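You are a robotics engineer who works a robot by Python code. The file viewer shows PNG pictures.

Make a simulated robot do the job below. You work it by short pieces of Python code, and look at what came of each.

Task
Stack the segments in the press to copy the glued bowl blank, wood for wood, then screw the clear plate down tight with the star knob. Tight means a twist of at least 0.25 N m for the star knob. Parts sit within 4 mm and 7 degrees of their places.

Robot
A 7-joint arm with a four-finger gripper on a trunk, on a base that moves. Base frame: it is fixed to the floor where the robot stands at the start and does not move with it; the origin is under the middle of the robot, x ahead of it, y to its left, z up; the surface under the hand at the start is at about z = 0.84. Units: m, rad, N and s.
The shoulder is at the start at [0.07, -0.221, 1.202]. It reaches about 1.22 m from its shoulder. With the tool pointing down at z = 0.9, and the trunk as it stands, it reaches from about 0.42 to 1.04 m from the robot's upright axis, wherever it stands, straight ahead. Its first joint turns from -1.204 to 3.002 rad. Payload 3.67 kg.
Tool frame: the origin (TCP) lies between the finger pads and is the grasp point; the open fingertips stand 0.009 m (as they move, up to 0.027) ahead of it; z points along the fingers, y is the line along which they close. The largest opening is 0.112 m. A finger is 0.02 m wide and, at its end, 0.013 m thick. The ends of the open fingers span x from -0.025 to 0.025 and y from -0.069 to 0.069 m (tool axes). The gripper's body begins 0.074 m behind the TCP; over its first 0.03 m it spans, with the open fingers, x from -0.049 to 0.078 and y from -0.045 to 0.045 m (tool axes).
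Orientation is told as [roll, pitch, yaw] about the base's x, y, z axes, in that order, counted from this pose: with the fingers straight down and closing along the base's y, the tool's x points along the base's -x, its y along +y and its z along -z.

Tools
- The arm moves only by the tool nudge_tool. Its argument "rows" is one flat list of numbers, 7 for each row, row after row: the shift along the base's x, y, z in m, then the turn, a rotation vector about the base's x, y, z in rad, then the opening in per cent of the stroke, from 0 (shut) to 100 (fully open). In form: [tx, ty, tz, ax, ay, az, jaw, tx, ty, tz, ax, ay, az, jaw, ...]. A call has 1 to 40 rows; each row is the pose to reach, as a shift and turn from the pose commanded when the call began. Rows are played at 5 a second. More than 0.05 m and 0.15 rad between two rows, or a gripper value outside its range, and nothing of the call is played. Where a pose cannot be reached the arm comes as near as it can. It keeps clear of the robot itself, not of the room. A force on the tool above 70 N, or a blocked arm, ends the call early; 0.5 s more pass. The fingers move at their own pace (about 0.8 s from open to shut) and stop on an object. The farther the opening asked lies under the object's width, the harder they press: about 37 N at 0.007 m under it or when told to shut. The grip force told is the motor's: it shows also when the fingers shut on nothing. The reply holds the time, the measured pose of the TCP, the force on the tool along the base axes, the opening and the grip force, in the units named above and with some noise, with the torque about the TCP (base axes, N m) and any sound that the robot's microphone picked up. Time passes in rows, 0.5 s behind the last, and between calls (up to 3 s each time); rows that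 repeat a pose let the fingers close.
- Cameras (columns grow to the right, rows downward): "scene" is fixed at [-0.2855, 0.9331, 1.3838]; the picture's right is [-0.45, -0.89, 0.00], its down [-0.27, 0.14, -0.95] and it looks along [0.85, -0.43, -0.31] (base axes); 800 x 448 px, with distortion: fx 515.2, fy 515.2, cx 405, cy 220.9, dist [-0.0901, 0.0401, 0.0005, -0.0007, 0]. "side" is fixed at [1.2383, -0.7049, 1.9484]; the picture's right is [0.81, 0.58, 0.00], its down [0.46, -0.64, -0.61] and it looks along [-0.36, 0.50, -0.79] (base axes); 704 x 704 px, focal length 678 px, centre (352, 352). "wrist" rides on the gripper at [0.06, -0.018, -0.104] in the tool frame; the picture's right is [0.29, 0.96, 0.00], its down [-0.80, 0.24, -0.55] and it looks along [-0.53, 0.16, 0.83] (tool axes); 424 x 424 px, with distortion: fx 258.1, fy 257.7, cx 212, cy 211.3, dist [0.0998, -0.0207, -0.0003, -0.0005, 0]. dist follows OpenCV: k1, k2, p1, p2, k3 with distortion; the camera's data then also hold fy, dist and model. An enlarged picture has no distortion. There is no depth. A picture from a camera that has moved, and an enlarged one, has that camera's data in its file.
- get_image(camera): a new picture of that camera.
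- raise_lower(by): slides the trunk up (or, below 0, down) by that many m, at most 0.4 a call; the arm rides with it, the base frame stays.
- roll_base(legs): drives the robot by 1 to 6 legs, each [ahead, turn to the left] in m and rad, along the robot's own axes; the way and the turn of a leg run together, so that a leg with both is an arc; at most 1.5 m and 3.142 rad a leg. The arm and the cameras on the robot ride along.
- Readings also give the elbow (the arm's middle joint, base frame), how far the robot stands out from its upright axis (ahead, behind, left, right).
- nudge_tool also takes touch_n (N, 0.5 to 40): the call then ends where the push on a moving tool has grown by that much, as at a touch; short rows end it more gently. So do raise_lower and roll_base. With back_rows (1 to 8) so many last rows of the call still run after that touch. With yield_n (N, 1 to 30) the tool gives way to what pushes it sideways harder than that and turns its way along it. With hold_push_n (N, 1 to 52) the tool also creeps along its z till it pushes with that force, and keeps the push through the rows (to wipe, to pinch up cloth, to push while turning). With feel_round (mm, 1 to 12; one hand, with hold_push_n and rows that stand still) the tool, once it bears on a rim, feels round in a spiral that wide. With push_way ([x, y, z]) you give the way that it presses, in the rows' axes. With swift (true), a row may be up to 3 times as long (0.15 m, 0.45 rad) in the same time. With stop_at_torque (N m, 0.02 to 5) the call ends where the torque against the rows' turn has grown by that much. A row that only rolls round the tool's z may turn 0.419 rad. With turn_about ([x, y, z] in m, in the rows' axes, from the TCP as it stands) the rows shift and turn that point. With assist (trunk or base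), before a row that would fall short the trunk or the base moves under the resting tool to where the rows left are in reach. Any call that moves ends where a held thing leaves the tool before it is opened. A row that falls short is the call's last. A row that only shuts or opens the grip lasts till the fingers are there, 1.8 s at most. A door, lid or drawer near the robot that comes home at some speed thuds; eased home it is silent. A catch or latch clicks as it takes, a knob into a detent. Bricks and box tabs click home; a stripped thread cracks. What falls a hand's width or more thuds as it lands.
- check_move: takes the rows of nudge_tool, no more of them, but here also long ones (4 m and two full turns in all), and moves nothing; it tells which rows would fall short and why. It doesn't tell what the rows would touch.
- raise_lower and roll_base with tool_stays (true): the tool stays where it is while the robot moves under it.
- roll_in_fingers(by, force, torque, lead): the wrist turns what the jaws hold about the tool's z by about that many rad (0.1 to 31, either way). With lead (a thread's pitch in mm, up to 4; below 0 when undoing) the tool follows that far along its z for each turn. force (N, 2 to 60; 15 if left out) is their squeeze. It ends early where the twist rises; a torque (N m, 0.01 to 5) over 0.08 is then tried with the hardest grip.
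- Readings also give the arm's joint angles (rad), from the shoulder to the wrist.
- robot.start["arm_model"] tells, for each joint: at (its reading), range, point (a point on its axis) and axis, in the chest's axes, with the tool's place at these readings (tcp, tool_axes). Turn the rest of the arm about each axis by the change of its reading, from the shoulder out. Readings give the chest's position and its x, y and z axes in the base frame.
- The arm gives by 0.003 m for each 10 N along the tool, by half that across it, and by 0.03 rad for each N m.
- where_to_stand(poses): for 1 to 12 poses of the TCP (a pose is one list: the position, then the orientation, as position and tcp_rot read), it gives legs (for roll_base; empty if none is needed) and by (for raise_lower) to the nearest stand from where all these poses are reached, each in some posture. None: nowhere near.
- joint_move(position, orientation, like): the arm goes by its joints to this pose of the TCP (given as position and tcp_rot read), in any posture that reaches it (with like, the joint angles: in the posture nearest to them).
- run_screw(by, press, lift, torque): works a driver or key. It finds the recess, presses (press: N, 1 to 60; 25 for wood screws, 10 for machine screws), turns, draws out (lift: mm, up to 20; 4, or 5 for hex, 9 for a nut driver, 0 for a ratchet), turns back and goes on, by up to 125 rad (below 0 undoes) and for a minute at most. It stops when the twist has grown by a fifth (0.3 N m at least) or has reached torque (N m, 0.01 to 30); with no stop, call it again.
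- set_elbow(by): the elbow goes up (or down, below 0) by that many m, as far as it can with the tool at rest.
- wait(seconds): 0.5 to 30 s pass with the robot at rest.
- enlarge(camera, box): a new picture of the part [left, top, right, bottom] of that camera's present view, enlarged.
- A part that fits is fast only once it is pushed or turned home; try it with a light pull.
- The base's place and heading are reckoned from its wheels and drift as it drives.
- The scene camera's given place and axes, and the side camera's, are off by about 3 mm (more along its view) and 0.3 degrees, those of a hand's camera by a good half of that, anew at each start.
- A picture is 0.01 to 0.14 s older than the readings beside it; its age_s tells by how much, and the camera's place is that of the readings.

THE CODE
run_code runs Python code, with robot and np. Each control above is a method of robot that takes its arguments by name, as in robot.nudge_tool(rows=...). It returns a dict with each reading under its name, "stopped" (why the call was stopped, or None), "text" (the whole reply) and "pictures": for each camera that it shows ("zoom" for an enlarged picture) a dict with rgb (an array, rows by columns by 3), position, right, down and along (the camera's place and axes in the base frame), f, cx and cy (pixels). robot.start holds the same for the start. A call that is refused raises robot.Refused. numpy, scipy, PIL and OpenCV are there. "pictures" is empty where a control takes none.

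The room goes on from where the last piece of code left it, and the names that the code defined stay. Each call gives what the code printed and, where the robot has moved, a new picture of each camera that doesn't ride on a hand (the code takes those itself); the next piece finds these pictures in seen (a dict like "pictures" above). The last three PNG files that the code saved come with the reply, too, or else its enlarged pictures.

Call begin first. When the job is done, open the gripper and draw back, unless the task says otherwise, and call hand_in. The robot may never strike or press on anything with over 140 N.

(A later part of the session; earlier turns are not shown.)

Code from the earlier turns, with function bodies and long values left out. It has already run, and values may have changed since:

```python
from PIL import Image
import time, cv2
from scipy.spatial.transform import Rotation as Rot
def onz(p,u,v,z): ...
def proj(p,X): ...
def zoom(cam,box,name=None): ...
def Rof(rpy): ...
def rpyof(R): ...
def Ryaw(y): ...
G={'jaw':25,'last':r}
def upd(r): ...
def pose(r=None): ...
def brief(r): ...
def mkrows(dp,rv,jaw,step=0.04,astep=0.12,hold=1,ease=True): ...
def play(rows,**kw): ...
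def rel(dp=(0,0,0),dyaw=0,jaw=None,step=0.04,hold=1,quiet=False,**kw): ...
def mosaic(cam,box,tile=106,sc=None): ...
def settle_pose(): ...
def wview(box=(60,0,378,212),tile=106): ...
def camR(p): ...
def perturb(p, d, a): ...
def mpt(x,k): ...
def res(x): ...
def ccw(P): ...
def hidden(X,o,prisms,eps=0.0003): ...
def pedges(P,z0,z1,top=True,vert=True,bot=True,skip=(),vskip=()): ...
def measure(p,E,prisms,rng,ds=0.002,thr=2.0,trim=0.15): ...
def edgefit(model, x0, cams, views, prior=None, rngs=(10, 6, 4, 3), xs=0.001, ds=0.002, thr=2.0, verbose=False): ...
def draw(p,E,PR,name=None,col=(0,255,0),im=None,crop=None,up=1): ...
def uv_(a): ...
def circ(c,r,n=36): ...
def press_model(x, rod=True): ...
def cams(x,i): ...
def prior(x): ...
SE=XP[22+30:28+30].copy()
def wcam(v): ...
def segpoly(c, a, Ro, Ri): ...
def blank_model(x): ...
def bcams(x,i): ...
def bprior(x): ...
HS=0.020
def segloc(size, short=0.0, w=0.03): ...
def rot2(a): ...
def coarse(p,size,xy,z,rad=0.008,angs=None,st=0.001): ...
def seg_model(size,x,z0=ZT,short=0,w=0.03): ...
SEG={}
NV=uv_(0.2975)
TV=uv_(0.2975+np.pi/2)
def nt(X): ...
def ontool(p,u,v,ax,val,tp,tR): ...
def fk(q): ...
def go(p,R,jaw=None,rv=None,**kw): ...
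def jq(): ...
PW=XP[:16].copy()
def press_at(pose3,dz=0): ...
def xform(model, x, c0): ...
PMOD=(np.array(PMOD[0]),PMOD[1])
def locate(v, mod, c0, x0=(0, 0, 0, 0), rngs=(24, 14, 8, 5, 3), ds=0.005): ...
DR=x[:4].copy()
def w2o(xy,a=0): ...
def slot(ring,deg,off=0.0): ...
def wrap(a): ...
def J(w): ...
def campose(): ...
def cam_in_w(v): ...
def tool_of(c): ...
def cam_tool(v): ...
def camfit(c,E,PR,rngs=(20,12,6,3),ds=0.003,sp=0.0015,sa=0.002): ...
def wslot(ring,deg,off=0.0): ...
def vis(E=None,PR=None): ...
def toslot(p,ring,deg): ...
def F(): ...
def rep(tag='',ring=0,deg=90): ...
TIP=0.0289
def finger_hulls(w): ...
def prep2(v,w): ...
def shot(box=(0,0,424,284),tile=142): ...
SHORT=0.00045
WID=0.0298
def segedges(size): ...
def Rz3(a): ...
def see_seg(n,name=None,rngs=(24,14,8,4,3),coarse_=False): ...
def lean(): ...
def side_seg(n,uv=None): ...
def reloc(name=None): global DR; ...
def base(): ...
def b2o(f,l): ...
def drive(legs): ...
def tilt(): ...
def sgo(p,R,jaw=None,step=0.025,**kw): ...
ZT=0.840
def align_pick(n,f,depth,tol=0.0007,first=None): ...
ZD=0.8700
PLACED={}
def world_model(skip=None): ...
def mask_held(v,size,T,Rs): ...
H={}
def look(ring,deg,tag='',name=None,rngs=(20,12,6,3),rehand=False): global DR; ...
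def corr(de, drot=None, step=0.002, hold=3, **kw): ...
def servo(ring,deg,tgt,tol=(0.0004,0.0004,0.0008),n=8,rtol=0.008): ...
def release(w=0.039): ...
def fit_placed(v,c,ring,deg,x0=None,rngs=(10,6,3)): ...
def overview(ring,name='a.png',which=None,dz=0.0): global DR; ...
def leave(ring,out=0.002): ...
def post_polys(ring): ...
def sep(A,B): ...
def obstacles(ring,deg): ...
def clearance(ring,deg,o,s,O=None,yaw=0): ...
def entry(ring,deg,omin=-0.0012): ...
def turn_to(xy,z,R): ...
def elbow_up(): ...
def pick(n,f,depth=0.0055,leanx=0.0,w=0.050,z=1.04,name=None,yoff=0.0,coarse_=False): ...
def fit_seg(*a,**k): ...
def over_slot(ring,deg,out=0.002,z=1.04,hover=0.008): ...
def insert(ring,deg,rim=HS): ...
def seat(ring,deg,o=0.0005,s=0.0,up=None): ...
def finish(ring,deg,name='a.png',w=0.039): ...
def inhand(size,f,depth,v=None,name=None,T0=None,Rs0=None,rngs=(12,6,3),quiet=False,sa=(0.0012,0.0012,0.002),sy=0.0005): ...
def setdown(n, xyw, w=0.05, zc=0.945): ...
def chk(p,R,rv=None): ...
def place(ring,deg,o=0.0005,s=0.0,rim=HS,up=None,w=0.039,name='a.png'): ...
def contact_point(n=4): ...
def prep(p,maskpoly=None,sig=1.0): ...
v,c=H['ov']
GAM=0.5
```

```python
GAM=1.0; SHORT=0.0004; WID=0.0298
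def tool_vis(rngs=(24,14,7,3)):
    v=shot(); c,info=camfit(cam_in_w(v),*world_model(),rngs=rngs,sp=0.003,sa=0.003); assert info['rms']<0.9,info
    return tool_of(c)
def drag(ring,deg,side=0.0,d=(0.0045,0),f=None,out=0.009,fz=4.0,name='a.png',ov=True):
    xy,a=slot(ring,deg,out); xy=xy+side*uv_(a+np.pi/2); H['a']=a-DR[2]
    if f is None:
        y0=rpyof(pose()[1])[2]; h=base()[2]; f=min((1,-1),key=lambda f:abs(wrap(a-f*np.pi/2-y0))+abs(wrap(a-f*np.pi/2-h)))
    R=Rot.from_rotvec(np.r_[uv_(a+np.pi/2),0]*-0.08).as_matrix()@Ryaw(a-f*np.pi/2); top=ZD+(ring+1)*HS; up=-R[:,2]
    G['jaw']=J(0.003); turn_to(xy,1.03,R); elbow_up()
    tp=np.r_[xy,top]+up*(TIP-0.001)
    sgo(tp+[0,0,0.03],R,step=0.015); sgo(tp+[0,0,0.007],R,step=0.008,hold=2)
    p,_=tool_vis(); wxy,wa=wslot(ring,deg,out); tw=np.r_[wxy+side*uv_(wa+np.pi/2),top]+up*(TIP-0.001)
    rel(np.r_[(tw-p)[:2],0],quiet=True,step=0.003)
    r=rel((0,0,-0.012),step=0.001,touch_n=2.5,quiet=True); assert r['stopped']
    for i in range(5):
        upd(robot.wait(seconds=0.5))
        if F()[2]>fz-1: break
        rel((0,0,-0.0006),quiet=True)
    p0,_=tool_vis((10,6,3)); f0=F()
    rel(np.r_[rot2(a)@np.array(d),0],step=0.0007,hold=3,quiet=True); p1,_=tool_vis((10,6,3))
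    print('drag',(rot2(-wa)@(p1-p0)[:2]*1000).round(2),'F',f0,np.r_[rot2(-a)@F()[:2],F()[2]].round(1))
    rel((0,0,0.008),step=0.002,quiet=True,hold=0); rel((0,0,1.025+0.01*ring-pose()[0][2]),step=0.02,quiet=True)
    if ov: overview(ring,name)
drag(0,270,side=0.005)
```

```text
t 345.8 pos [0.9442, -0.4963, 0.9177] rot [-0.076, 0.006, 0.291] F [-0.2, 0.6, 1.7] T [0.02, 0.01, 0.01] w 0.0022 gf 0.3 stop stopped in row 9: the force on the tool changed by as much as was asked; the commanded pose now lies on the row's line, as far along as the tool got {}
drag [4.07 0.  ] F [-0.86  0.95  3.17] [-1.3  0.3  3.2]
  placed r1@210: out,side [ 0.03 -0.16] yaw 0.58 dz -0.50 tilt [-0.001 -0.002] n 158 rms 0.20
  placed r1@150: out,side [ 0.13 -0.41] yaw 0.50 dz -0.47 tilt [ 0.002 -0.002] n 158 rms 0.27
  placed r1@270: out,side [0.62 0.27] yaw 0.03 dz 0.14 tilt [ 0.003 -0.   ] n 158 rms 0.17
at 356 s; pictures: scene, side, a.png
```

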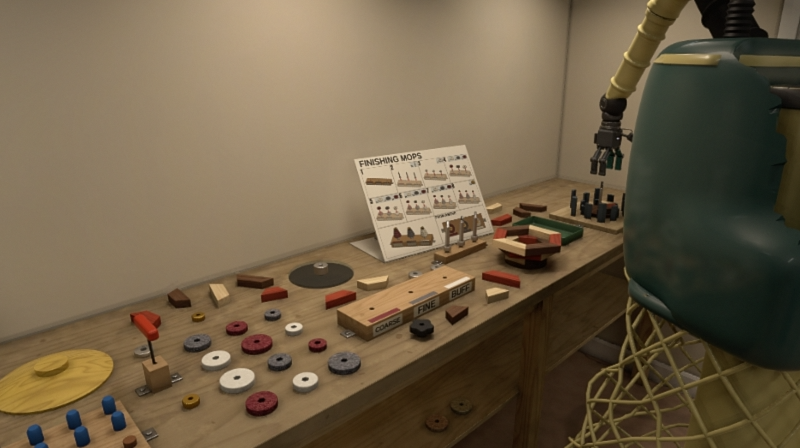

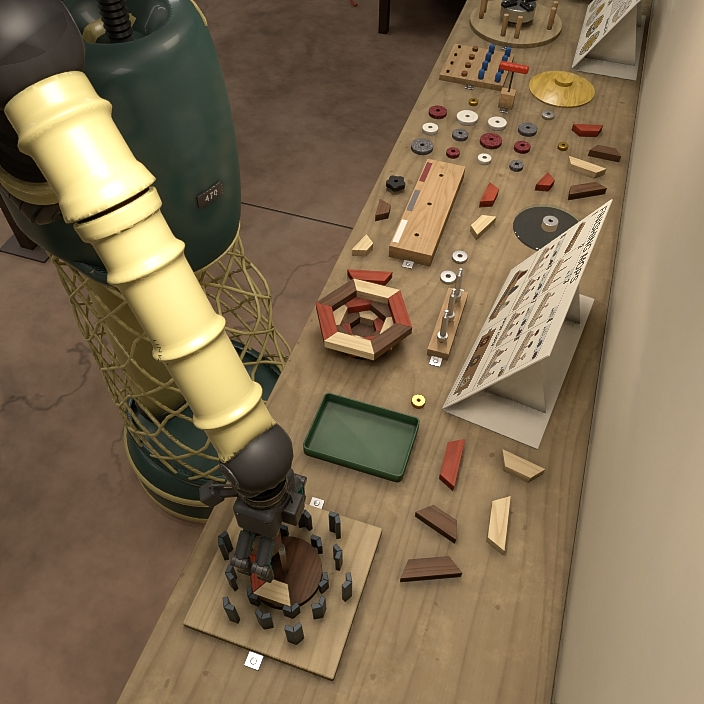

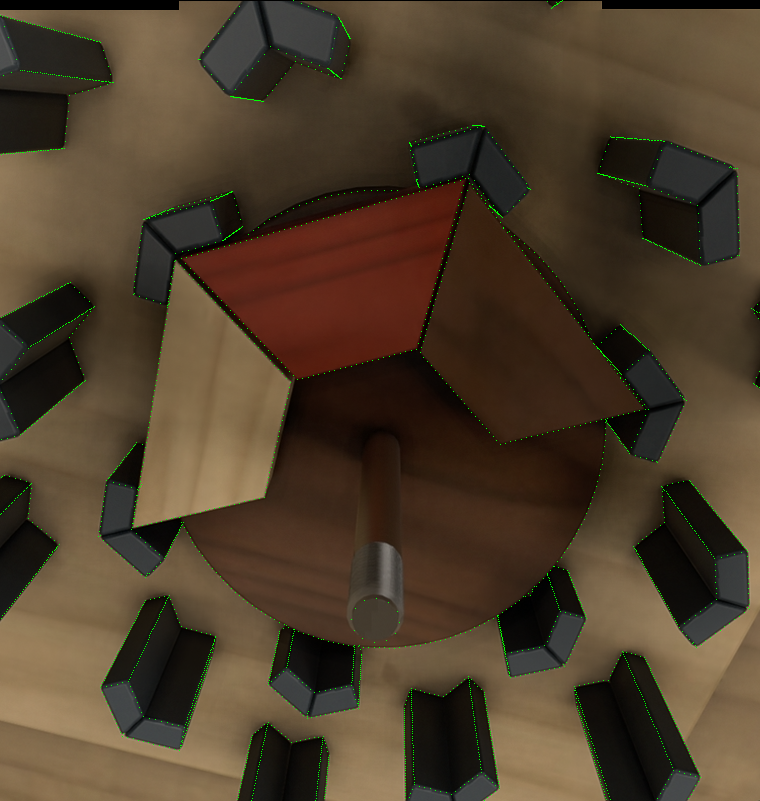

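```python
CL=0.0006
drag(0,150,side=-0.005,d=(0.004,0.002))
def tuck(z=1.07):
    p,R=pose()
    if p[2]<z-0.005: sgo(np.r_[p[:2],z],None,step=0.02)
    sgo(np.r_[b2o(0.58,-0.2),z],None); elbow_up()
def stand(n_,t_,hdeg):
    tuck()
    xy,h=w2o(n_*NV+t_*TV,0.2975+np.radians(hdeg)); b=base(); d=xy-b[:2]; L=np.linalg.norm(d); legs=[]
    if L>0.025:
        a=np.arctan2(d[1],d[0]); opts=[(a,L),(a+np.pi,-L)]
        a,L=min(opts,key=lambda o:abs(wrap(o[0]-b[2]))+abs(wrap(h-o[0])))
        legs=[[0,wrap(a-b[2])],[L,0],[0,wrap(h-a)]]
    else: legs=[[0,wrap(h-b[2])]]
    legs=[l for l in legs if abs(l[0])>0 or abs(l[1])>0.02]
    if legs: drive(legs)
S_PRESS=(0.22,-0.108,-20); S_NEAR=(0.079,-0.249,45); S_MID=(0.22,-0.108,48)
stand(*S_NEAR); lean()
pick('m1a',1,name='b.png',coarse_=True); lean()
```

```text
t 366.9 pos [0.8811, -0.4373, 0.9185] rot [0.083, 0.006, 1.336] F [-0.4, 0.6, 1.3] T [0.03, 0.02, 0.01] w 0.0027 gf 0.0 stop stopped in row 9: the force on the tool changed by as much as was asked; the commanded pose now lies on the row's line, as far along as the tool got {}
drag [3.32 1.43] F [-1.05  0.67  3.06] [-2.  -0.6  4.1]
  placed r1@210: out,side [0.05 1.18] yaw 0.65 dz -0.06 tilt [-0.004 -0.002] n 158 rms 0.68
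  placed r1@150: out,side [0.55 1.23] yaw -0.20 dz 0.42 tilt [-0.012  0.003] n 158 rms 0.50
  placed r1@270: out,side [0.64 0.23] yaw 0.07 dz 0.35 tilt [ 0.002 -0.   ] n 158 rms 0.15
base [0.1511, -0.2107, 1.089] nt [ 0.0827 -0.2457] stop None
chest [0.1525, -0.2123, 1.2502] up [-0.0001, -0.0009, 1.0] base [0.1511, -0.2107, 1.089] q [2.677, 0.169, 0.154, 2.225, -0.457, -0.515, -0.92] elbow [0.5747, -0.0553, 1.6948]
m1a rel [ -4.83   5.2  -50.72] abs [0.5874 0.2556 0.8588] vs map [-0.004   0.0043] dyaw -0.0202 [378] 0.49
m1a rel [  0.3    0.28 -23.52] abs [0.5872 0.2564 0.8584] vs map [-0.0002  0.0008] dyaw -0.0018 [391] 0.58
in hand [-0.01  0.1  23.58] depth 5.32 rot [-0.0006  0.0003  0.0017] [264] 0.46 w 0.03 36.4
chest [0.1549, -0.2098, 1.2498] up [0.0004, 0.0003, 1.0] base [0.1569, -0.2102, 1.094] q [2.595, -0.03, 0.101, 2.135, -0.077, -0.468, -0.354] elbow [0.5065, 0.0259, 1.6763]
at 402 s; pictures: scene, side, a.png, b.png
```

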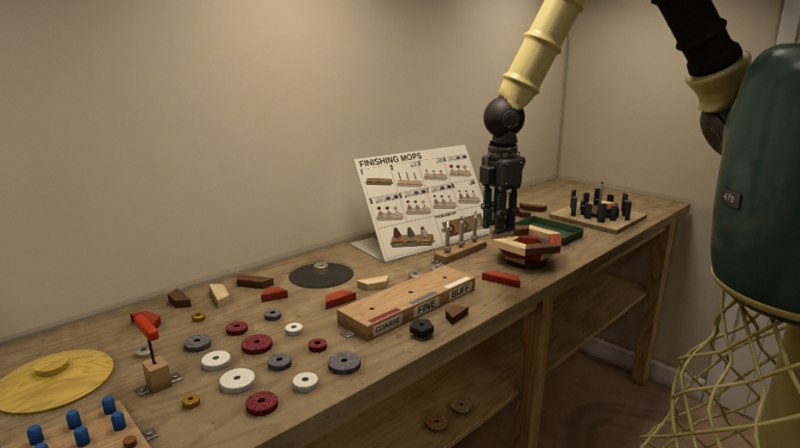

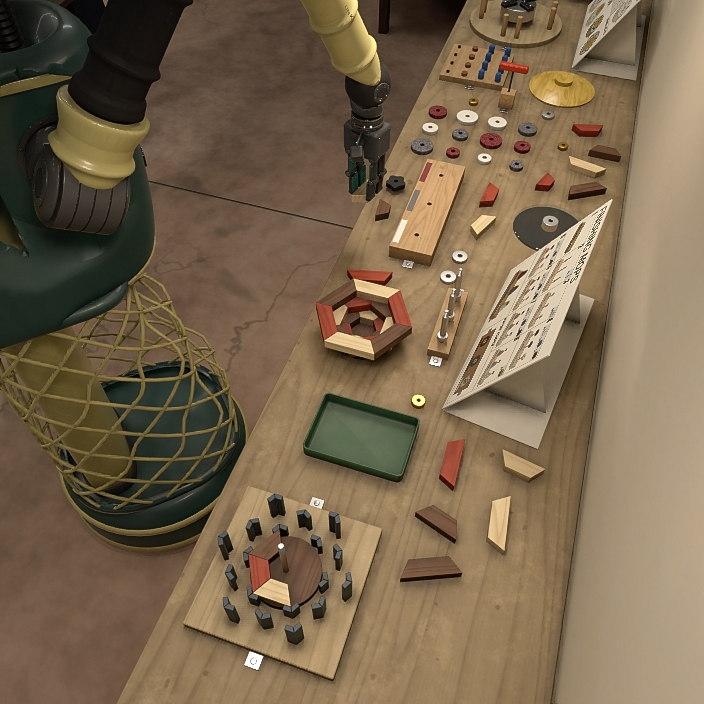

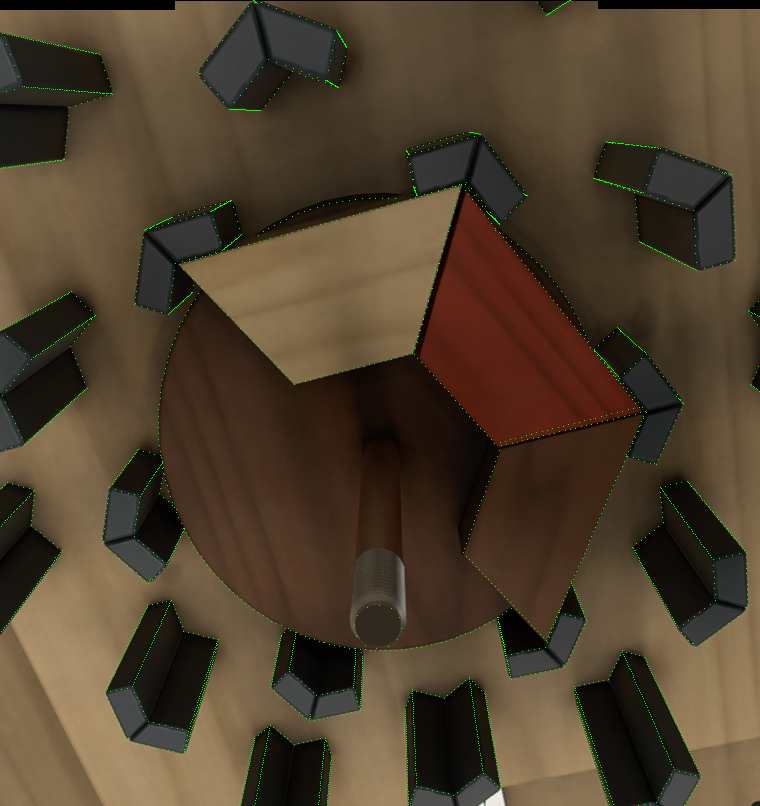

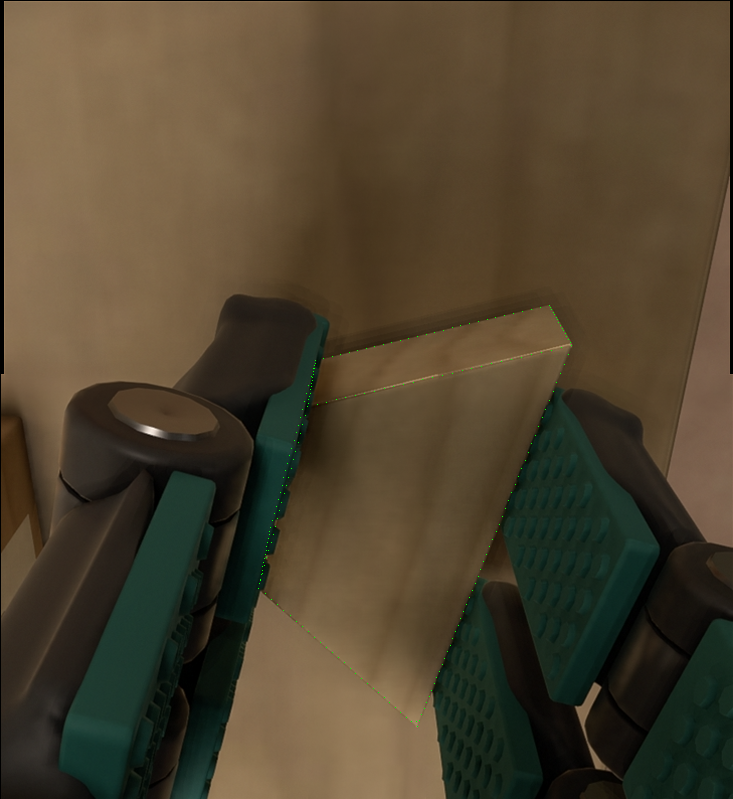

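```python
def joint_keep(ring,deg):
    return [0,2]+([1] if (ring,(deg+60)%360) not in PLACED else [])+([3] if (ring,(deg-60)%360) not in PLACED else [])
def world_model(skip=None):
    E=list(PMOD[0]);PR=list(PMOD[1])
    for k,(ring,x) in PLACED.items():
        if k==skip: continue
        e,pr=seg_model(ring,x,ZD+ring*HS,SHORT,WID); E+=[e[0::3][i] for i in joint_keep(*k)]; PR+=pr
    return np.array(E),PR
def fit_placed(v,c,ring,deg,x0=None,rngs=(10,6,3)):
    xy,a=wslot(ring,deg,0.0004); x0=np.r_[xy,a] if x0 is None else x0
    _,PRw=world_model(skip=(ring,deg)); Es,P=segedges(ring); keep=joint_keep(ring,deg); Et=Es[0::3][keep]
    def model(x):
        R=Rz3(x[2])@Rot.from_rotvec([x[4],x[5],0]).as_matrix(); T=np.r_[x[:2],ZD+(ring+1)*HS+x[3]]
        return Et@R.T+T,PRw+[(P@R[:2,:2].T+T[:2],T[2]-HS-0.001,T[2]-0.001)]
    x,info=edgefit(model,np.r_[x0,0,0,0],lambda x,i:c,[c],lambda x:np.r_[x[3]/0.0002,x[4:]/0.003,(x[:2]-xy)@uv_(a+np.pi/2)/0.002],rngs=rngs,ds=0.001,thr=1.5)
    xy,a=wslot(ring,deg); e=rot2(-a)@(x[:2]-xy)
    print(f"  placed r{ring+1}@{deg}: out {e[0]*1000:.2f} side {'%.2f'%(e[1]*1000) if len(keep)>2 else '-'} yaw {np.degrees(wrap(x[2]-a)):.2f} dz {x[3]*1000:.2f} n {info['n'][0]} rms {info['rms']:.2f}")
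    return x,info
def reloc_here(held=True):
    global DR
    v=shot()
    if held: v=mask_held(v,H['size'],H['T'],H['Rs']) if held is True else held(v)
    c=wcam(v); im=cv2.GaussianBlur(v['rgb'].astype(np.float32),(0,0),1.5); g=((im[...,0]-im[...,2])/(im.sum(2)+20)<0.035).astype(np.float32)
    g=cv2.GaussianBlur(g,(0,0),3); ok=v['_ok']; Hh,Ww=ok.shape
    X=np.array([np.r_[P.mean(0),z1] for P,z0,z1 in PMOD[1][:36]]); X=X[~hidden(X+[0,0,0.001],cam_in_w(v)['position'],world_model()[1])]
    best=(-1,); gr=np.arange(-0.03,0.0301,0.001); D=np.array([(a,b) for a in gr for b in gr])+DR[:2]
    for yw in DR[2]+np.arange(-0.06,0.061,0.01):
        Y=(X[:,:2]-PW[:2])@rot2(yw).T+PW[:2]; Q=np.concatenate([Y[None]+D[:,None],np.broadcast_to(X[None,:,2:],(len(D),len(X),1))],2)
        uv=proj(c,Q.reshape(-1,3)); ins=(uv[:,0]>=0)&(uv[:,0]<Ww)&(uv[:,1]>=0)&(uv[:,1]<Hh); u=uv[:,0].astype(int).clip(0,Ww-1); w_=uv[:,1].astype(int).clip(0,Hh-1)
        vis_=ins*ok[w_,u]; sc=np.where(vis_,g[w_,u],0.6).reshape(len(D),-1).mean(1); j=np.argmax(sc)
        if sc[j]>best[0]: best=(sc[j],D[j],yw)
    x,info,_=locate(v,world_model(),PW[:2],x0=np.r_[best[1],best[2],0],rngs=(14,8,4,3))
    print('DR',x[:4],'score',round(best[0],2),info['n'],round(info['rms'],2)); assert info['rms']<0.75 and info['n'][0]>150 and abs(x[3])<0.004
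    DR=np.r_[x[:3],0]; G['dz']=x[3]
def over_slot(ring,deg,out=0.002,z=1.04,hover=0.008):
    f=H['f']
    def tgt():
        xy,a=slot(ring,deg,out); R=Ryaw(a-f*np.pi/2); return xy-(R@H['T'])[:2],R
    xy,R=tgt(); turn_to(xy,z+0.01*(ring>0),R); elbow_up(); upd(robot.wait(seconds=0.5)); reloc_here(); xy,R=tgt()
    zt=ZD+(ring+1)*HS+hover+HS+H['T'][2]
    sgo(np.r_[xy,z-0.005],R,step=0.008); sgo(np.r_[xy,zt+0.025],R,step=0.015); sgo(np.r_[xy,zt],R,step=0.008,hold=3)
    look(ring,deg,'hover',rehand=True,rngs=(24,12,6,3))
def insert(ring,deg,rim=HS,tries=4):
    o,s,c=entry(ring,deg); t=max(0.00025,min(0.0005,c*0.45)); bias=np.zeros(2)
    for k in range(tries):
        servo(ring,deg,(o+bias[0],s+bias[1],rim+0.0015),tol=(t,t,0.001))
        r=corr((0,0,rim-0.005-H['e'][2]),step=0.001,touch_n=3); look(ring,deg,'enter'+(' STOP' if r['stopped'] else ''),rngs=(12,6,3))
        for i in range(4):
            if H['e'][2]<rim-0.002: return True
            if H['Fs'][2]>2.5: break
            corr((0.4*(o+bias[0]-H['e'][0]),0.4*(s+bias[1]-H['e'][1]),-0.0009)); look(ring,deg,' press',rngs=(8,4,3))
        if H['e'][2]<rim-0.002: return True
        cp=contact_point()
        corr((0,0,0.004)); look(ring,deg,' lift',rngs=(12,6,3),rehand=True)
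    return False
v,c=H['ov']
for k in list(PLACED): PLACED[k]=(0,fit_placed(v,c,*k)[0][:3])
stand(*S_PRESS); place(0,90,s=0.0002)
```

```text
placed r1@210: out 0.07 side - yaw 0.75 dz -0.16 n 90 rms 0.33
  placed r1@150: out 0.77 side 0.63 yaw -0.15 dz -0.14 n 124 rms 0.29
  placed r1@270: out 0.62 side 0.34 yaw 0.08 dz 0.06 n 124 rms 0.10
base [0.2398, -0.0349, -0.065] nt [ 0.219  -0.1037] stop None
DR [-0.0014 -0.002  -0.0042  0.0003] score 0.79 [418] 0.57
in hand [ 0.39 -0.13 22.79] depth 6.11 rot [-0.0019 -0.0019  0.0021] [263] 0.61 w 0.03 35.8
hover out,side,up [ 0.57  0.55 28.9 ] rot [ 0.002 -0.003 -0.001] F [-0.4  0.2 -0.6] n 568 rms 0.64
entry [ 1.11 -0.7  -0.1 ]
 servo out,side,up [-0.25  0.39 21.19] rot [ 0.001 -0.004 -0.001] F [-0.1 -0.1  0.3] n 546 rms 0.65
enter out,side,up [-0.69  0.03 15.38] rot [ 0.001 -0.003 -0.   ] F [-0.2 -0.2 -0.4] n 532 rms 0.65
down out,side,up [0.51 0.04 7.43] rot [ 0.    -0.004 -0.001] F [-0.3 -0.1 -0.2] n 493 rms 0.66
open 0.0382 [0.07 0.15 0.06] []
  placed r1@210: out 0.05 side - yaw 0.58 dz -0.19 n 90 rms 0.21
  placed r1@150: out 0.59 side - yaw 0.18 dz -0.13 n 90 rms 0.36
  placed r1@270: out 0.60 side 0.34 yaw -0.00 dz 0.08 n 124 rms 0.18
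  placed r1@90: out -0.50 side -0.26 yaw 0.47 dz -0.09 n 124 rms 0.15
at 428 s; pictures: scene, side, a.png
```

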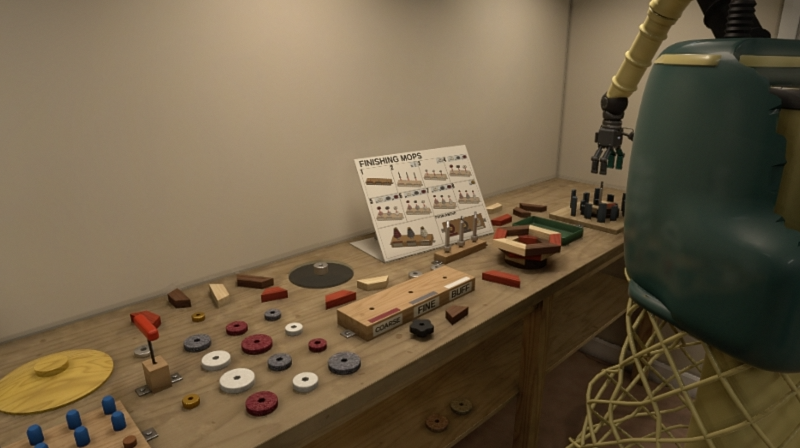

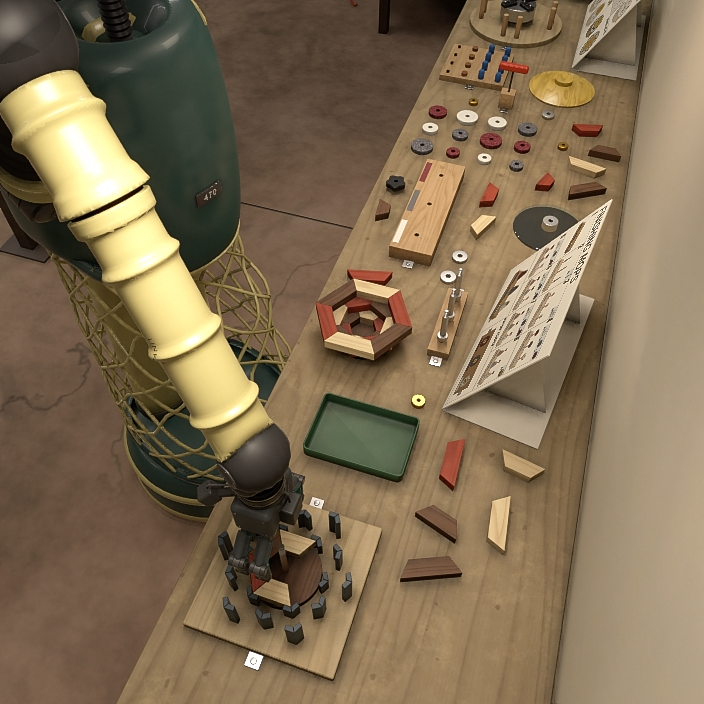

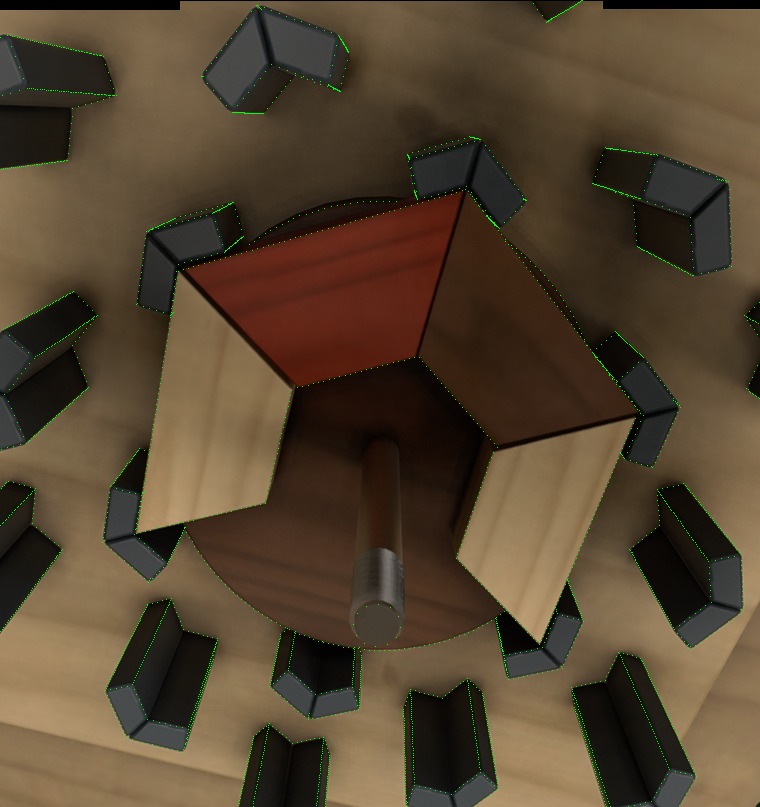

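```python
def over_slot(ring,deg,out=0.002,z=1.04,hover=0.008):
    f=H['f']
    def tgt():
        xy,a=slot(ring,deg,out); R=Ryaw(a-f*np.pi/2); return xy-(R@H['T'])[:2],R
    xy,R=tgt(); turn_to(xy,z+0.01*(ring>0),R); elbow_up(); upd(robot.wait(seconds=0.5)); reloc_here(); xy,R=tgt()
    T,Rs=H['T'],H['Rs']; inhand(ring,f,0,T0=T,Rs0=Rs,quiet=True)
    if np.linalg.norm(H['T']-T)<0.0015: H['T'],H['Rs']=T,Rs
    else: print('in-hand changed',(H['T']-T)*1000)
    zt=ZD+(ring+1)*HS+hover+HS+H['T'][2]
    sgo(np.r_[xy,z-0.005],R,step=0.008); sgo(np.r_[xy,zt+0.025],R,step=0.015); sgo(np.r_[xy,zt],R,step=0.008,hold=3)
    look(ring,deg,'hover',rngs=(24,12,6,3))
zz=perturb(zoom('side',[330,130,510,310]),SE[:3],SE[3:])
print('block',nt(onz(zz,230,495,ZT)),nt(onz(zz,393,533,ZT)),'top',nt(onz(zz,232,453,0.875)),nt(onz(zz,382,113,0.875)),nt(onz(zz,529,143,0.875)))
drag(0,90,side=-0.005,d=(0.0045,0.0015),ov=False)
stand(*S_NEAR); pick('w1a',1,coarse_=True,w=0.046)
stand(*S_PRESS); place(0,330,s=-0.0002)
```

```text
block [0.6953 0.0666 0.84  ] [0.7949 0.0672 0.84  ] top [0.6953 0.0653 0.875 ] [0.6955 0.4045 0.875 ] [0.7939 0.4048 0.875 ]
t 439.0 pos [0.9177, -0.4071, 0.9174] rot [0.078, 0.001, 0.293] F [0.4, 0.4, 0.8] T [-0.01, -0.07, -0.03] w 0.0022 gf 0.0 stop stopped in row 10: the force on the tool changed by as much as was asked; the commanded pose now lies on the row's line, as far along as the tool got {}
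drag [4.51 1.73] F [-0.95  1.14  3.65] [-1.8 -0.8  3.7]
base [0.1462, -0.2171, 1.098] nt [ 0.0761 -0.2504] stop None
w1a rel [ -2.22   4.95 -50.23] abs [0.553  0.386  0.8594] vs map [-0.0019  0.0058] dyaw 0.0061 [400] 0.44
w1a rel [  0.35   0.48 -23.85] abs [0.5518 0.3849 0.8594] vs map [-0.0013 -0.0011] dyaw -0.0013 [398] 0.41
in hand [ 0.15  0.08 24.8 ] depth 4.1 rot [-0.0009 -0.0005  0.0031] [255] 0.47 w 0.0304 36.1
base [0.2416, -0.0355, -0.054] nt [ 0.2206 -0.1048] stop None
DR [-0.0018 -0.0017 -0.0025  0.0006] score 0.79 [399] 0.61
hover out,side,up [ 1.37  1.22 27.98] rot [ 0.001 -0.001 -0.003] F [-0.1  0.   0.1] n 485 rms 0.65
entry [ 0.68 -0.2   0.3 ]
 servo out,side,up [-0.56  0.5  20.89] rot [ 0.002  0.    -0.002] F [-0.1  0.  -0. ] n 497 rms 0.68
 servo out,side,up [ 0.28  0.54 21.37] rot [ 0.002 -0.    -0.002] F [ 0.  -0.1 -0.2] n 479 rms 0.68
 servo out,side,up [ 0.25  0.67 21.31] rot [ 0.002 -0.    -0.002] F [ 0.4 -0.  -0.1] n 490 rms 0.68
 servo out,side,up [-0.18  0.49 21.41] rot [ 0.002  0.001 -0.002] F [ 0.1  0.  -0.1] n 496 rms 0.68
enter out,side,up [-0.83  0.59 15.18] rot [ 0.003  0.    -0.002] F [ 0.  -0.1 -0.2] n 482 rms 0.68
down out,side,up [-0.27 -0.54  5.87] rot [ 0.003  0.    -0.002] F [ 0.5 -0.2  0. ] n 435 rms 0.68
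 seat out,side,up [ 0.59 -0.08  5.05] rot [ 0.003 -0.    -0.001] F [ 0.4 -0.3  0. ] n 429 rms 0.67
open 0.0384 [-0.31 -0.12 -0.1 ] []
  placed r1@210: out 0.28 side - yaw 0.54 dz -0.04 n 90 rms 0.17
  placed r1@150: out 0.77 side - yaw 0.43 dz -0.13 n 90 rms 0.20
  placed r1@270: out 0.62 side - yaw 0.08 dz -0.03 n 78 rms 0.13
  placed r1@90: out 0.48 side 0.57 yaw 0.36 dz 0.12 n 124 rms 0.12
  placed r1@330: out 0.37 side -0.44 yaw 0.26 dz 0.07 n 124 rms 0.23
at 510 s; pictures: scene, side, a.png
```

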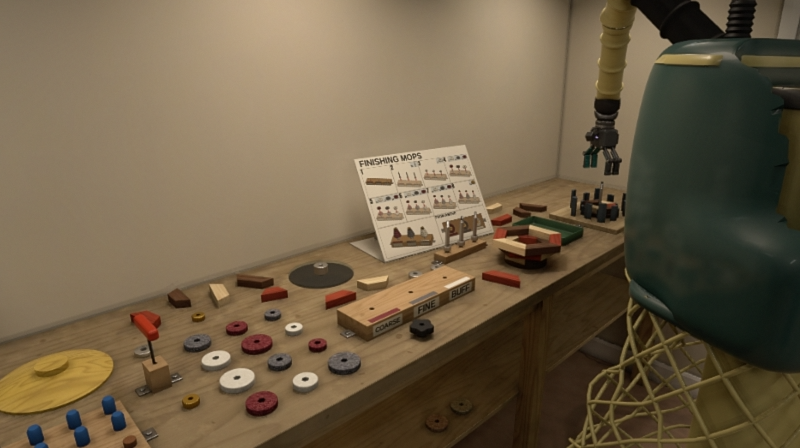

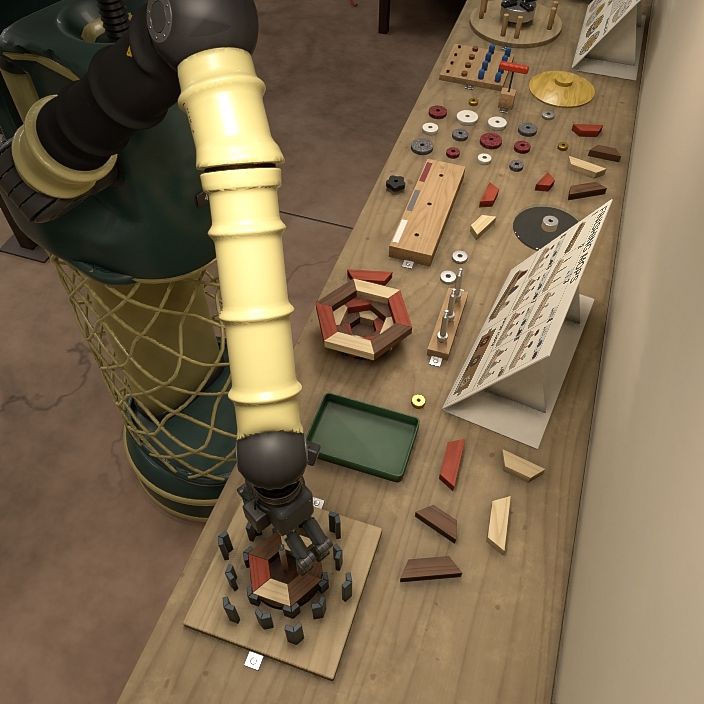

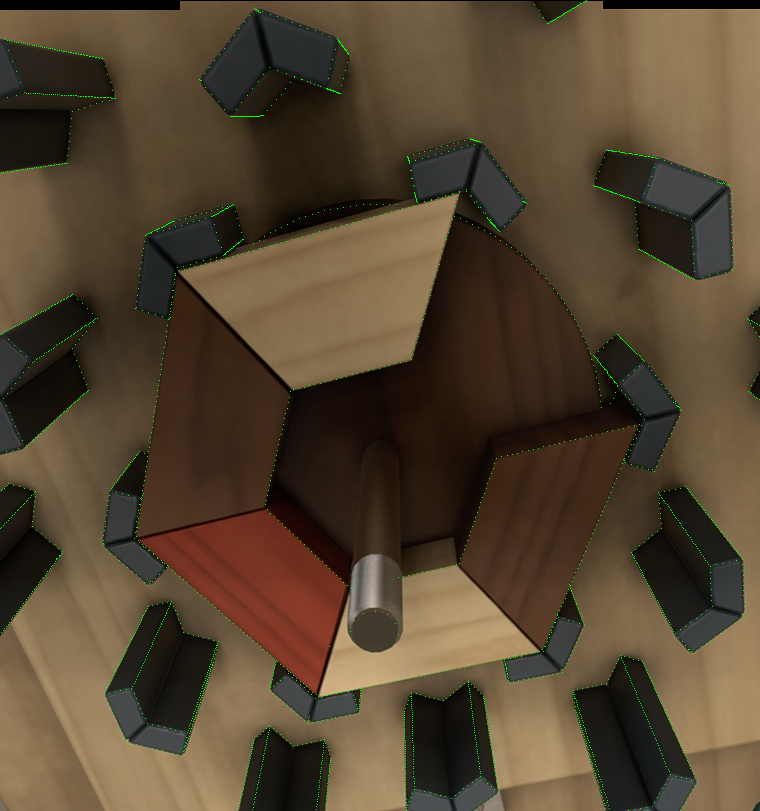

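```python
USED={'r1b','w1b','m1b','m1a','w1a'}
def pick_clear(n,w=0.05):
    x=SEG[n]; out=[]
    for s in(1,-1):
        Pf=np.array([[s*w/2,-.026],[s*(w/2+.014),-.026],[s*(w/2+.014),.026],[s*w/2,.026]])@rot2(x[2]).T+x[:2]
        out+=[(round(sep(Pf,segloc(int(k[1])-1)@rot2(y[2]).T+y[:2])*1000),k) for k,y in SEG.items() if k!=n and k not in USED]
    return min(out)
print({n:pick_clear(n) for n in SEG if n not in USED})
stand(*S_MID); pick('r1a',1,coarse_=True,w=0.048,name='b.png'); USED.add('r1a'); lean()
stand(*S_PRESS); place(0,30,o=0.0003)
```

```text
{'r3a': (232, 'r2a'), 'r2a': (52, 'm2a'), 'm2a': (36, 'r2a'), 'r1a': (18, 'w3a'), 'w3a': (24, 'm3a'), 'm3a': (21, 'w3a'), 'w2a': (33, 'm3a'), 'r2b': (38, 'w2a'), 'r3b': (49, 'm2b'), 'm2b': (25, 'm3b'), 'w2b': (19, 'w3b'), 'm3b': (29, 'w2b'), 'w3b': (18, 'w2b')}
base [0.238, -0.0405, 1.13] nt [ 0.2157 -0.1085] stop None
r1a rel [ -3.91   9.75 -51.7 ] abs [0.826  0.7166 0.8584] vs map [-0.0032  0.009 ] dyaw 0.0098 [400] 0.38
r1a rel [  0.98  -0.89 -22.23] abs [0.8262 0.7163 0.8583] vs map [ 0.0002 -0.0003] dyaw 0.0051 [400] 0.48
r1a rel [ -0.33   0.33 -23.41] abs [0.8246 0.7177 0.8588] vs map [-0.0016  0.0014] dyaw -0.0041 [400] 0.5
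in hand [-0.44  0.05 23.21] depth 5.69 rot [ 0.0008  0.0018 -0.0008] [264] 0.45 w 0.0299 35.6
chest [0.2383, -0.0372, 1.2496] up [0.0005, 0.0003, 1.0] base [0.238, -0.0405, 1.128] q [2.15, 0.136, 0.232, 1.223, -0.328, -0.972, -0.213] elbow [0.7186, 0.3132, 1.5027]
base [0.2399, -0.04, -0.061] nt [ 0.2176 -0.1086] stop None
DR [-0.0018 -0.0014 -0.0039 -0.0001] score 0.79 [393] 0.6
hover out,side,up [ 3.86  0.67 26.97] rot [-0.002 -0.002  0.003] F [-0.   0.1 -0.3] n 504 rms 0.59
entry [ 0.89 -0.3   0.1 ]
 servo out,side,up [ 0.28 -0.03 20.96] rot [-0.002 -0.001  0.003] F [-0.1  0.3 -0.2] n 522 rms 0.62
 servo out,side,up [-0.02  0.52 21.59] rot [-0.002 -0.002  0.003] F [0.1 0.1 0.1] n 514 rms 0.63
 servo out,side,up [-0.14  0.24 21.19] rot [-0.002 -0.002  0.003] F [-0.2 -0.2 -0.6] n 518 rms 0.64
enter out,side,up [-0.68  0.32 15.16] rot [-0.002 -0.001  0.003] F [ 0.3 -0.2 -0.4] n 526 rms 0.66
down out,side,up [ 0.46 -0.5   7.14] rot [-0.002 -0.     0.004] F [-0.2 -0.2 -0.3] n 456 rms 0.65
open 0.0381 [-0.05 -0.14  0.14] []
  placed r1@210: out 0.24 side - yaw 0.79 dz 0.05 n 90 rms 0.31
  placed r1@150: out 0.58 side - yaw 0.01 dz -0.12 n 90 rms 0.18
  placed r1@270: out 0.65 side - yaw 0.03 dz -0.07 n 90 rms 0.17
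  placed r1@90: out 0.52 side - yaw 0.41 dz 0.14 n 90 rms 0.16
  placed r1@330: out 0.37 side - yaw 0.34 dz 0.03 n 78 rms 0.21
  placed r1@30: out -0.11 side - yaw -0.61 dz 0.01 n 90 rms 0.14
at 569 s; pictures: scene, side, b.png, a.png
```

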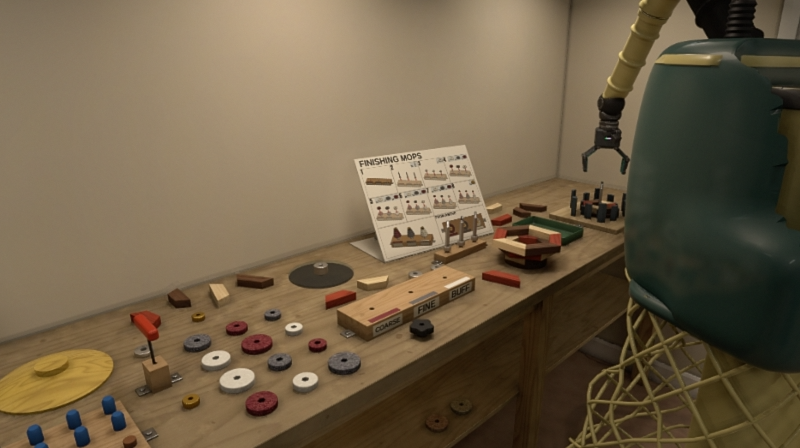

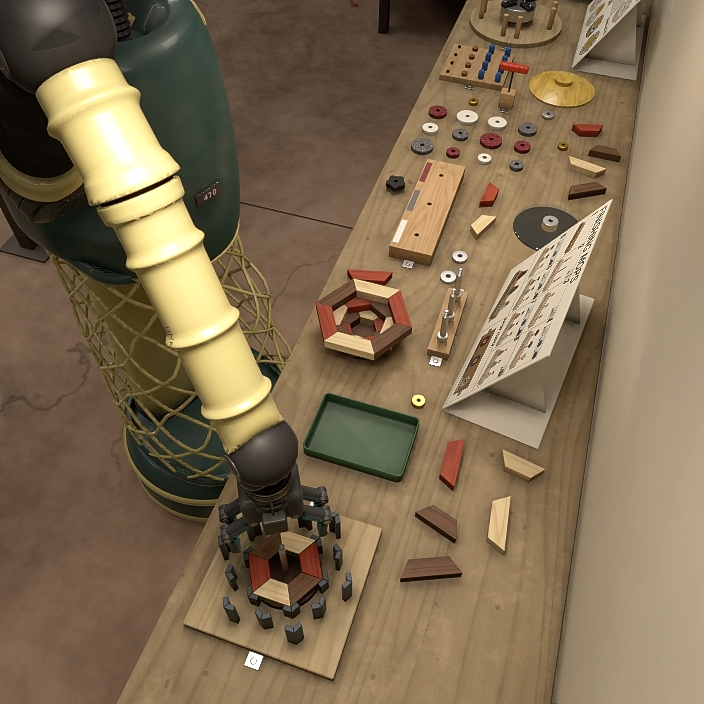

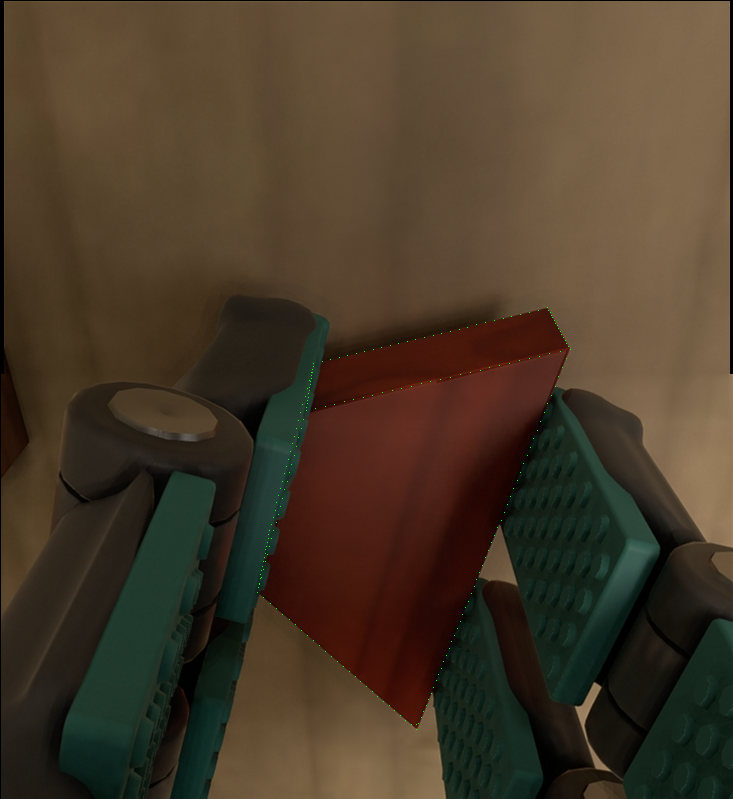

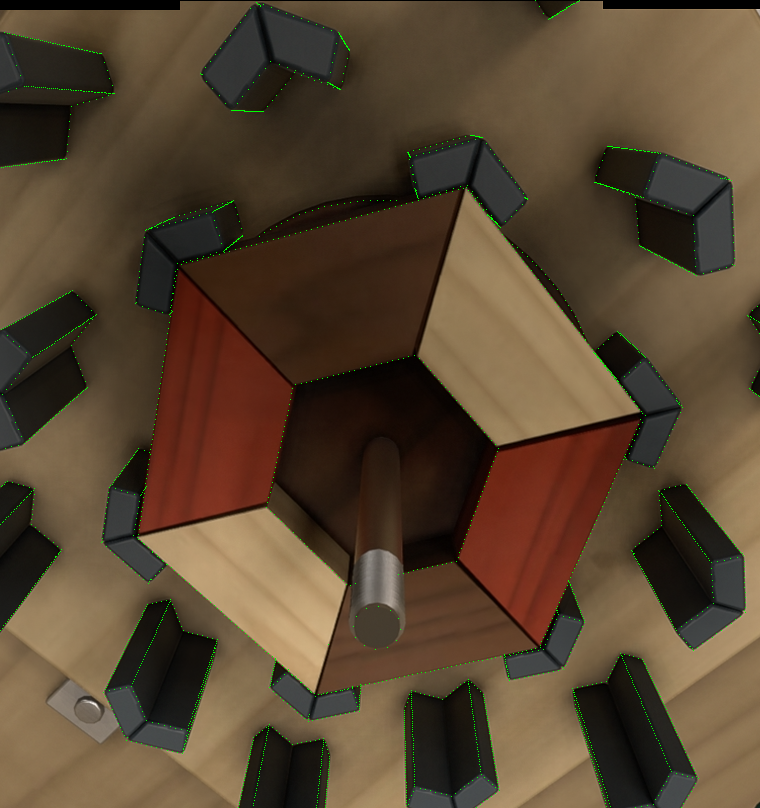

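```python
def see_seg(n,name=None,rngs=(24,14,8,4,3),coarse_=False):
    size=int(n[1])-1; v=shot((71,0,355,284)); c=wcam(v); p,R=tool_of(c)
    xy,a=w2o(SEG[n][:2],SEG[n][2])
    if coarse_:
        q=coarse(c,size,xy,ZT+HS-0.001,rad=0.018,angs=a+np.radians(np.arange(-6,7,1.5))); xy,a=q[:2],q[2]; rngs=(12,8,4,3)
    T,Rs,info=fit_seg(v,size,R.T@(np.r_[xy,ZT+HS-0.001]-p),R.T@Rz3(a),sa=(0.001,0.001,0.1),rngs=rngs)
    Tw=R@T; aw=np.arctan2(*(R@Rs)[[1,0],0])
    print(n,'rel',(Tw*1000).round(1),'z',round((p+Tw)[2],4),'vs map',(((p+Tw)[:2]-w2o(SEG[n][:2])[0])*1000).round(1),info['n'],round(info['rms'],2))
    if name: draw(info['cam'],*info['mod'],name)
    G['seginfo']=info
    return Tw,aw,p,R,v
def pick(n,f,depth=0.0055,w=0.050,z=1.04,name=None,xoff=0.0,coarse_=True,zapp=None):
    size=int(n[1])-1; xy,a=w2o(SEG[n][:2],SEG[n][2]); R=Ryaw(a-f*np.pi/2)
    top=np.r_[xy+xoff*uv_(a+np.pi/2),ZT+HS-0.001]; up=np.array([0,0,1.])
    G['jaw']=J(w); turn_to(top[:2],zapp or z,R); elbow_up()
    sgo(top+up*0.11,R,step=0.02); sgo(top+up*0.06,R,step=0.01,hold=2)
    for it in range(7):
        Tw,aw,p,Rc,v=see_seg(n,coarse_=(it==0 and coarse_),rngs=(14,8,4,3))
        assert G['fitn']>150 and G['fitrms']<0.8 and abs((p+Tw)[2]-0.859)<0.004,'poor fit'
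        SEG[n]=np.r_[rot2(-DR[2])@((p+Tw)[:2]-PW[:2]-DR[:2])+PW[:2],aw-DR[2]]
        Rt=Ryaw(aw-f*np.pi/2); d=Tw+up*(TIP-depth)+np.r_[xoff*uv_(aw+np.pi/2),0]
        rv=Rot.from_matrix(Rt@Rc.T).as_rotvec(); rv[:2]=0.5*(rv[:2]+Rot.from_matrix(Rt@pose()[1].T).as_rotvec()[:2])
        assert np.linalg.norm(d[:2])<0.024 and abs(rv[2])<0.12 and -0.06<d[2]<0.005,(d,rv)
        if np.linalg.norm(d[:2])<0.0011 and abs(d[2])<(0.0007 if depth<0.007 else 0.0012) and np.linalg.norm(rv)<0.010: break
        if it>0: rv*=0.7; d=d*0.8
        if np.linalg.norm(d[:2])>0.003 and d[2]<-0.005:
            play(mkrows(np.r_[d[:2],0],rv,G['jaw'],0.005,hold=1)); d=np.r_[0,0,d[2]]; rv=0*rv
        r=play(mkrows(d,rv,G['jaw'],0.005,hold=3))
        if r['stopped'] or np.linalg.norm(F())>3: brief(r); raise RuntimeError('contact on approach')
    r=rel((0,0,0),jaw=J(0.0235),hold=3,quiet=True)
    assert 0.027<r['gripper_width']<0.033,r['gripper_width']
    rel(up*0.015,step=0.005,hold=1,quiet=True)
    inhand(size,f,depth,name=name,T0=np.array([-f*xoff,0,TIP-depth]),v=mosaic('wrist',(120,10,300,250),100))
    assert H['info']['rms']<0.75 and TIP-H['T'][2]>0.003
    USED.add(n)
    p=pose()[0]; r=rel(up*(z-p[2]),step=0.025,quiet=True); assert not r['stopped']
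def seat_down(ring,deg,o=0.0003,s=0.0):
    r=corr((0.5*(o-H['e'][0]),0.5*(s-H['e'][1]),0.003-H['e'][2]),step=0.002,touch_n=5); look(ring,deg,'down'+(' STOP' if r['stopped'] else ''),rngs=(12,6,3))
    if H['e'][2]>0.0055: return False
    for it in range(2):
        d=np.array([o,s,0.002])-H['e']
        if (abs(d[0])<0.0004 and abs(d[1])<0.0005) or np.linalg.norm(H['Fs'])>2: break
        corr(d*0.8); look(ring,deg,' seat',rngs=(8,4,3))
    r=corr((0,0,-H['e'][2]-0.003),step=0.0007,touch_n=2.5); look(ring,deg,'rest'+(' STOP' if r['stopped'] else ''),rngs=(8,4,3))
    if H['e'][2]>0.0015: return False
    for it in range(4):
        if H['e'][0]>0.00035 or H['Fs'][0]<-3: break
        corr((0.0007,np.clip(s-H['e'][1],-0.0004,0.0004),0)); look(ring,deg,' out',rngs=(8,4,3))
    return True
def place_down(ring,deg,s=0.0,rim=HS,w=0.039,name='a.png'):
    over_slot(ring,deg)
    if not insert(ring,deg,rim): look(ring,deg,name=name); print('NOT ENTERED'); return False
    if not seat_down(ring,deg,s=s): look(ring,deg,name=name); print('NOT SEATED'); return False
    finish(ring,deg,name,w); return True
def overview(ring,name='a.png',which=None,dz=0.0):
    yw=rpyof(pose()[1])[2]; R=Ryaw(yw)
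    sgo(np.r_[w2o(PW[:2])[0],1.02+0.035*ring+dz]+R@np.array([0.012+0.004*ring,0,0]),R,jaw=100,hold=3)
    v=shot((53,0,371,265),106)
    E,PR=world_model(); c,info=camfit(cam_in_w(v),*( (PMOD[0],PR)),rngs=(20,12,6,3),sp=0.003,sa=0.003)
    for k in (which if which is not None else [k for k in PLACED if k[0]==ring]):
        x,inf=fit_placed(v,c,*k,x0=PLACED[k][1]); PLACED[k]=(k[0],x[:3])
    im=draw(c,*world_model()); u,v_=proj(c,np.r_[PW[:2],ZD+HS*(ring+1)])[0]
    im=im[:int(v_+310+20*ring),max(0,int(u-380-30*ring)):int(u+380+30*ring)]; im=cv2.resize(im,None,fx=0.75,fy=0.75,interpolation=cv2.INTER_AREA); Image.fromarray(im).save(name)
    H['ov']=(v,c)
pick('m2b',1,depth=0.009,w=0.046,name='b.png'); lean()
place_down(1,180)
```

```text
m2b rel [  0.4   1.  -58.3] z 0.8592 vs map [0.9 1.2] [477] 0.5
m2b rel [ -0.3   0.2 -20.6] z 0.8588 vs map [-0.9 -0.1] [474] 0.42
in hand [-0.3  -0.02 20.65] depth 8.25 rot [-0.0003 -0.0011 -0.0026] [292] 0.37 w 0.0301 36.2
chest [0.2409, -0.0376, 1.2495] up [0.0004, -0.0002, 1.0] base [0.2399, -0.04, -0.061] q [2.155, -0.199, 0.237, 1.175, -0.101, -0.97, 0.204] elbow [0.7425, -0.1762, 1.503]
elbow raised from swivel 0.61
DR [-0.0019 -0.0024 -0.0031 -0.0005] score 0.78 [434] 0.61
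hover out,side,up [ 3.4  -0.08 26.86] rot [0.002 0.01  0.004] F [-0.3 -0.1 -0.3] n 445 rms 0.64
entry [ 1.45 -1.2   0.  ]
 servo out,side,up [-1.12  0.58 21.09] rot [-0.001  0.002 -0.005] F [ 0.2 -0.1 -0.5] n 404 rms 0.63
 servo out,side,up [-1.92  0.06 21.78] rot [-0.     0.002  0.004] F [-0.3  0.  -0.4] n 424 rms 0.66
 servo out,side,up [-1.13 -0.11 21.3 ] rot [-0.     0.003  0.004] F [-0.2  0.1 -0.2] n 423 rms 0.66
enter out,side,up [-1.32 -0.17 15.15] rot [0.    0.003 0.004] F [ 0.1 -0.2 -0.6] n 395 rms 0.66
down out,side,up [ 0.3  -0.07  3.19] rot [-0.001  0.001  0.004] F [ 0.2 -0.1 -0.3] n 331 rms 0.66
rest STOP out,side,up [0.1  0.25 0.05] rot [-0.005 -0.001  0.008] F [-0.5 -0.3  1.4] n 249 rms 0.70
 out out,side,up [ 0.36 -0.5   0.28] rot [-0.002  0.002  0.004] F [0.1 0.3 0.6] n 308 rms 0.64
open 0.0379 [ 0.01 -0.17  0.2 ] []
  placed r2@180: out 0.05 side -0.54 yaw 0.03 dz -0.02 n 197 rms 0.21
at 614 s; pictures: scene, side, b.png, a.png
```

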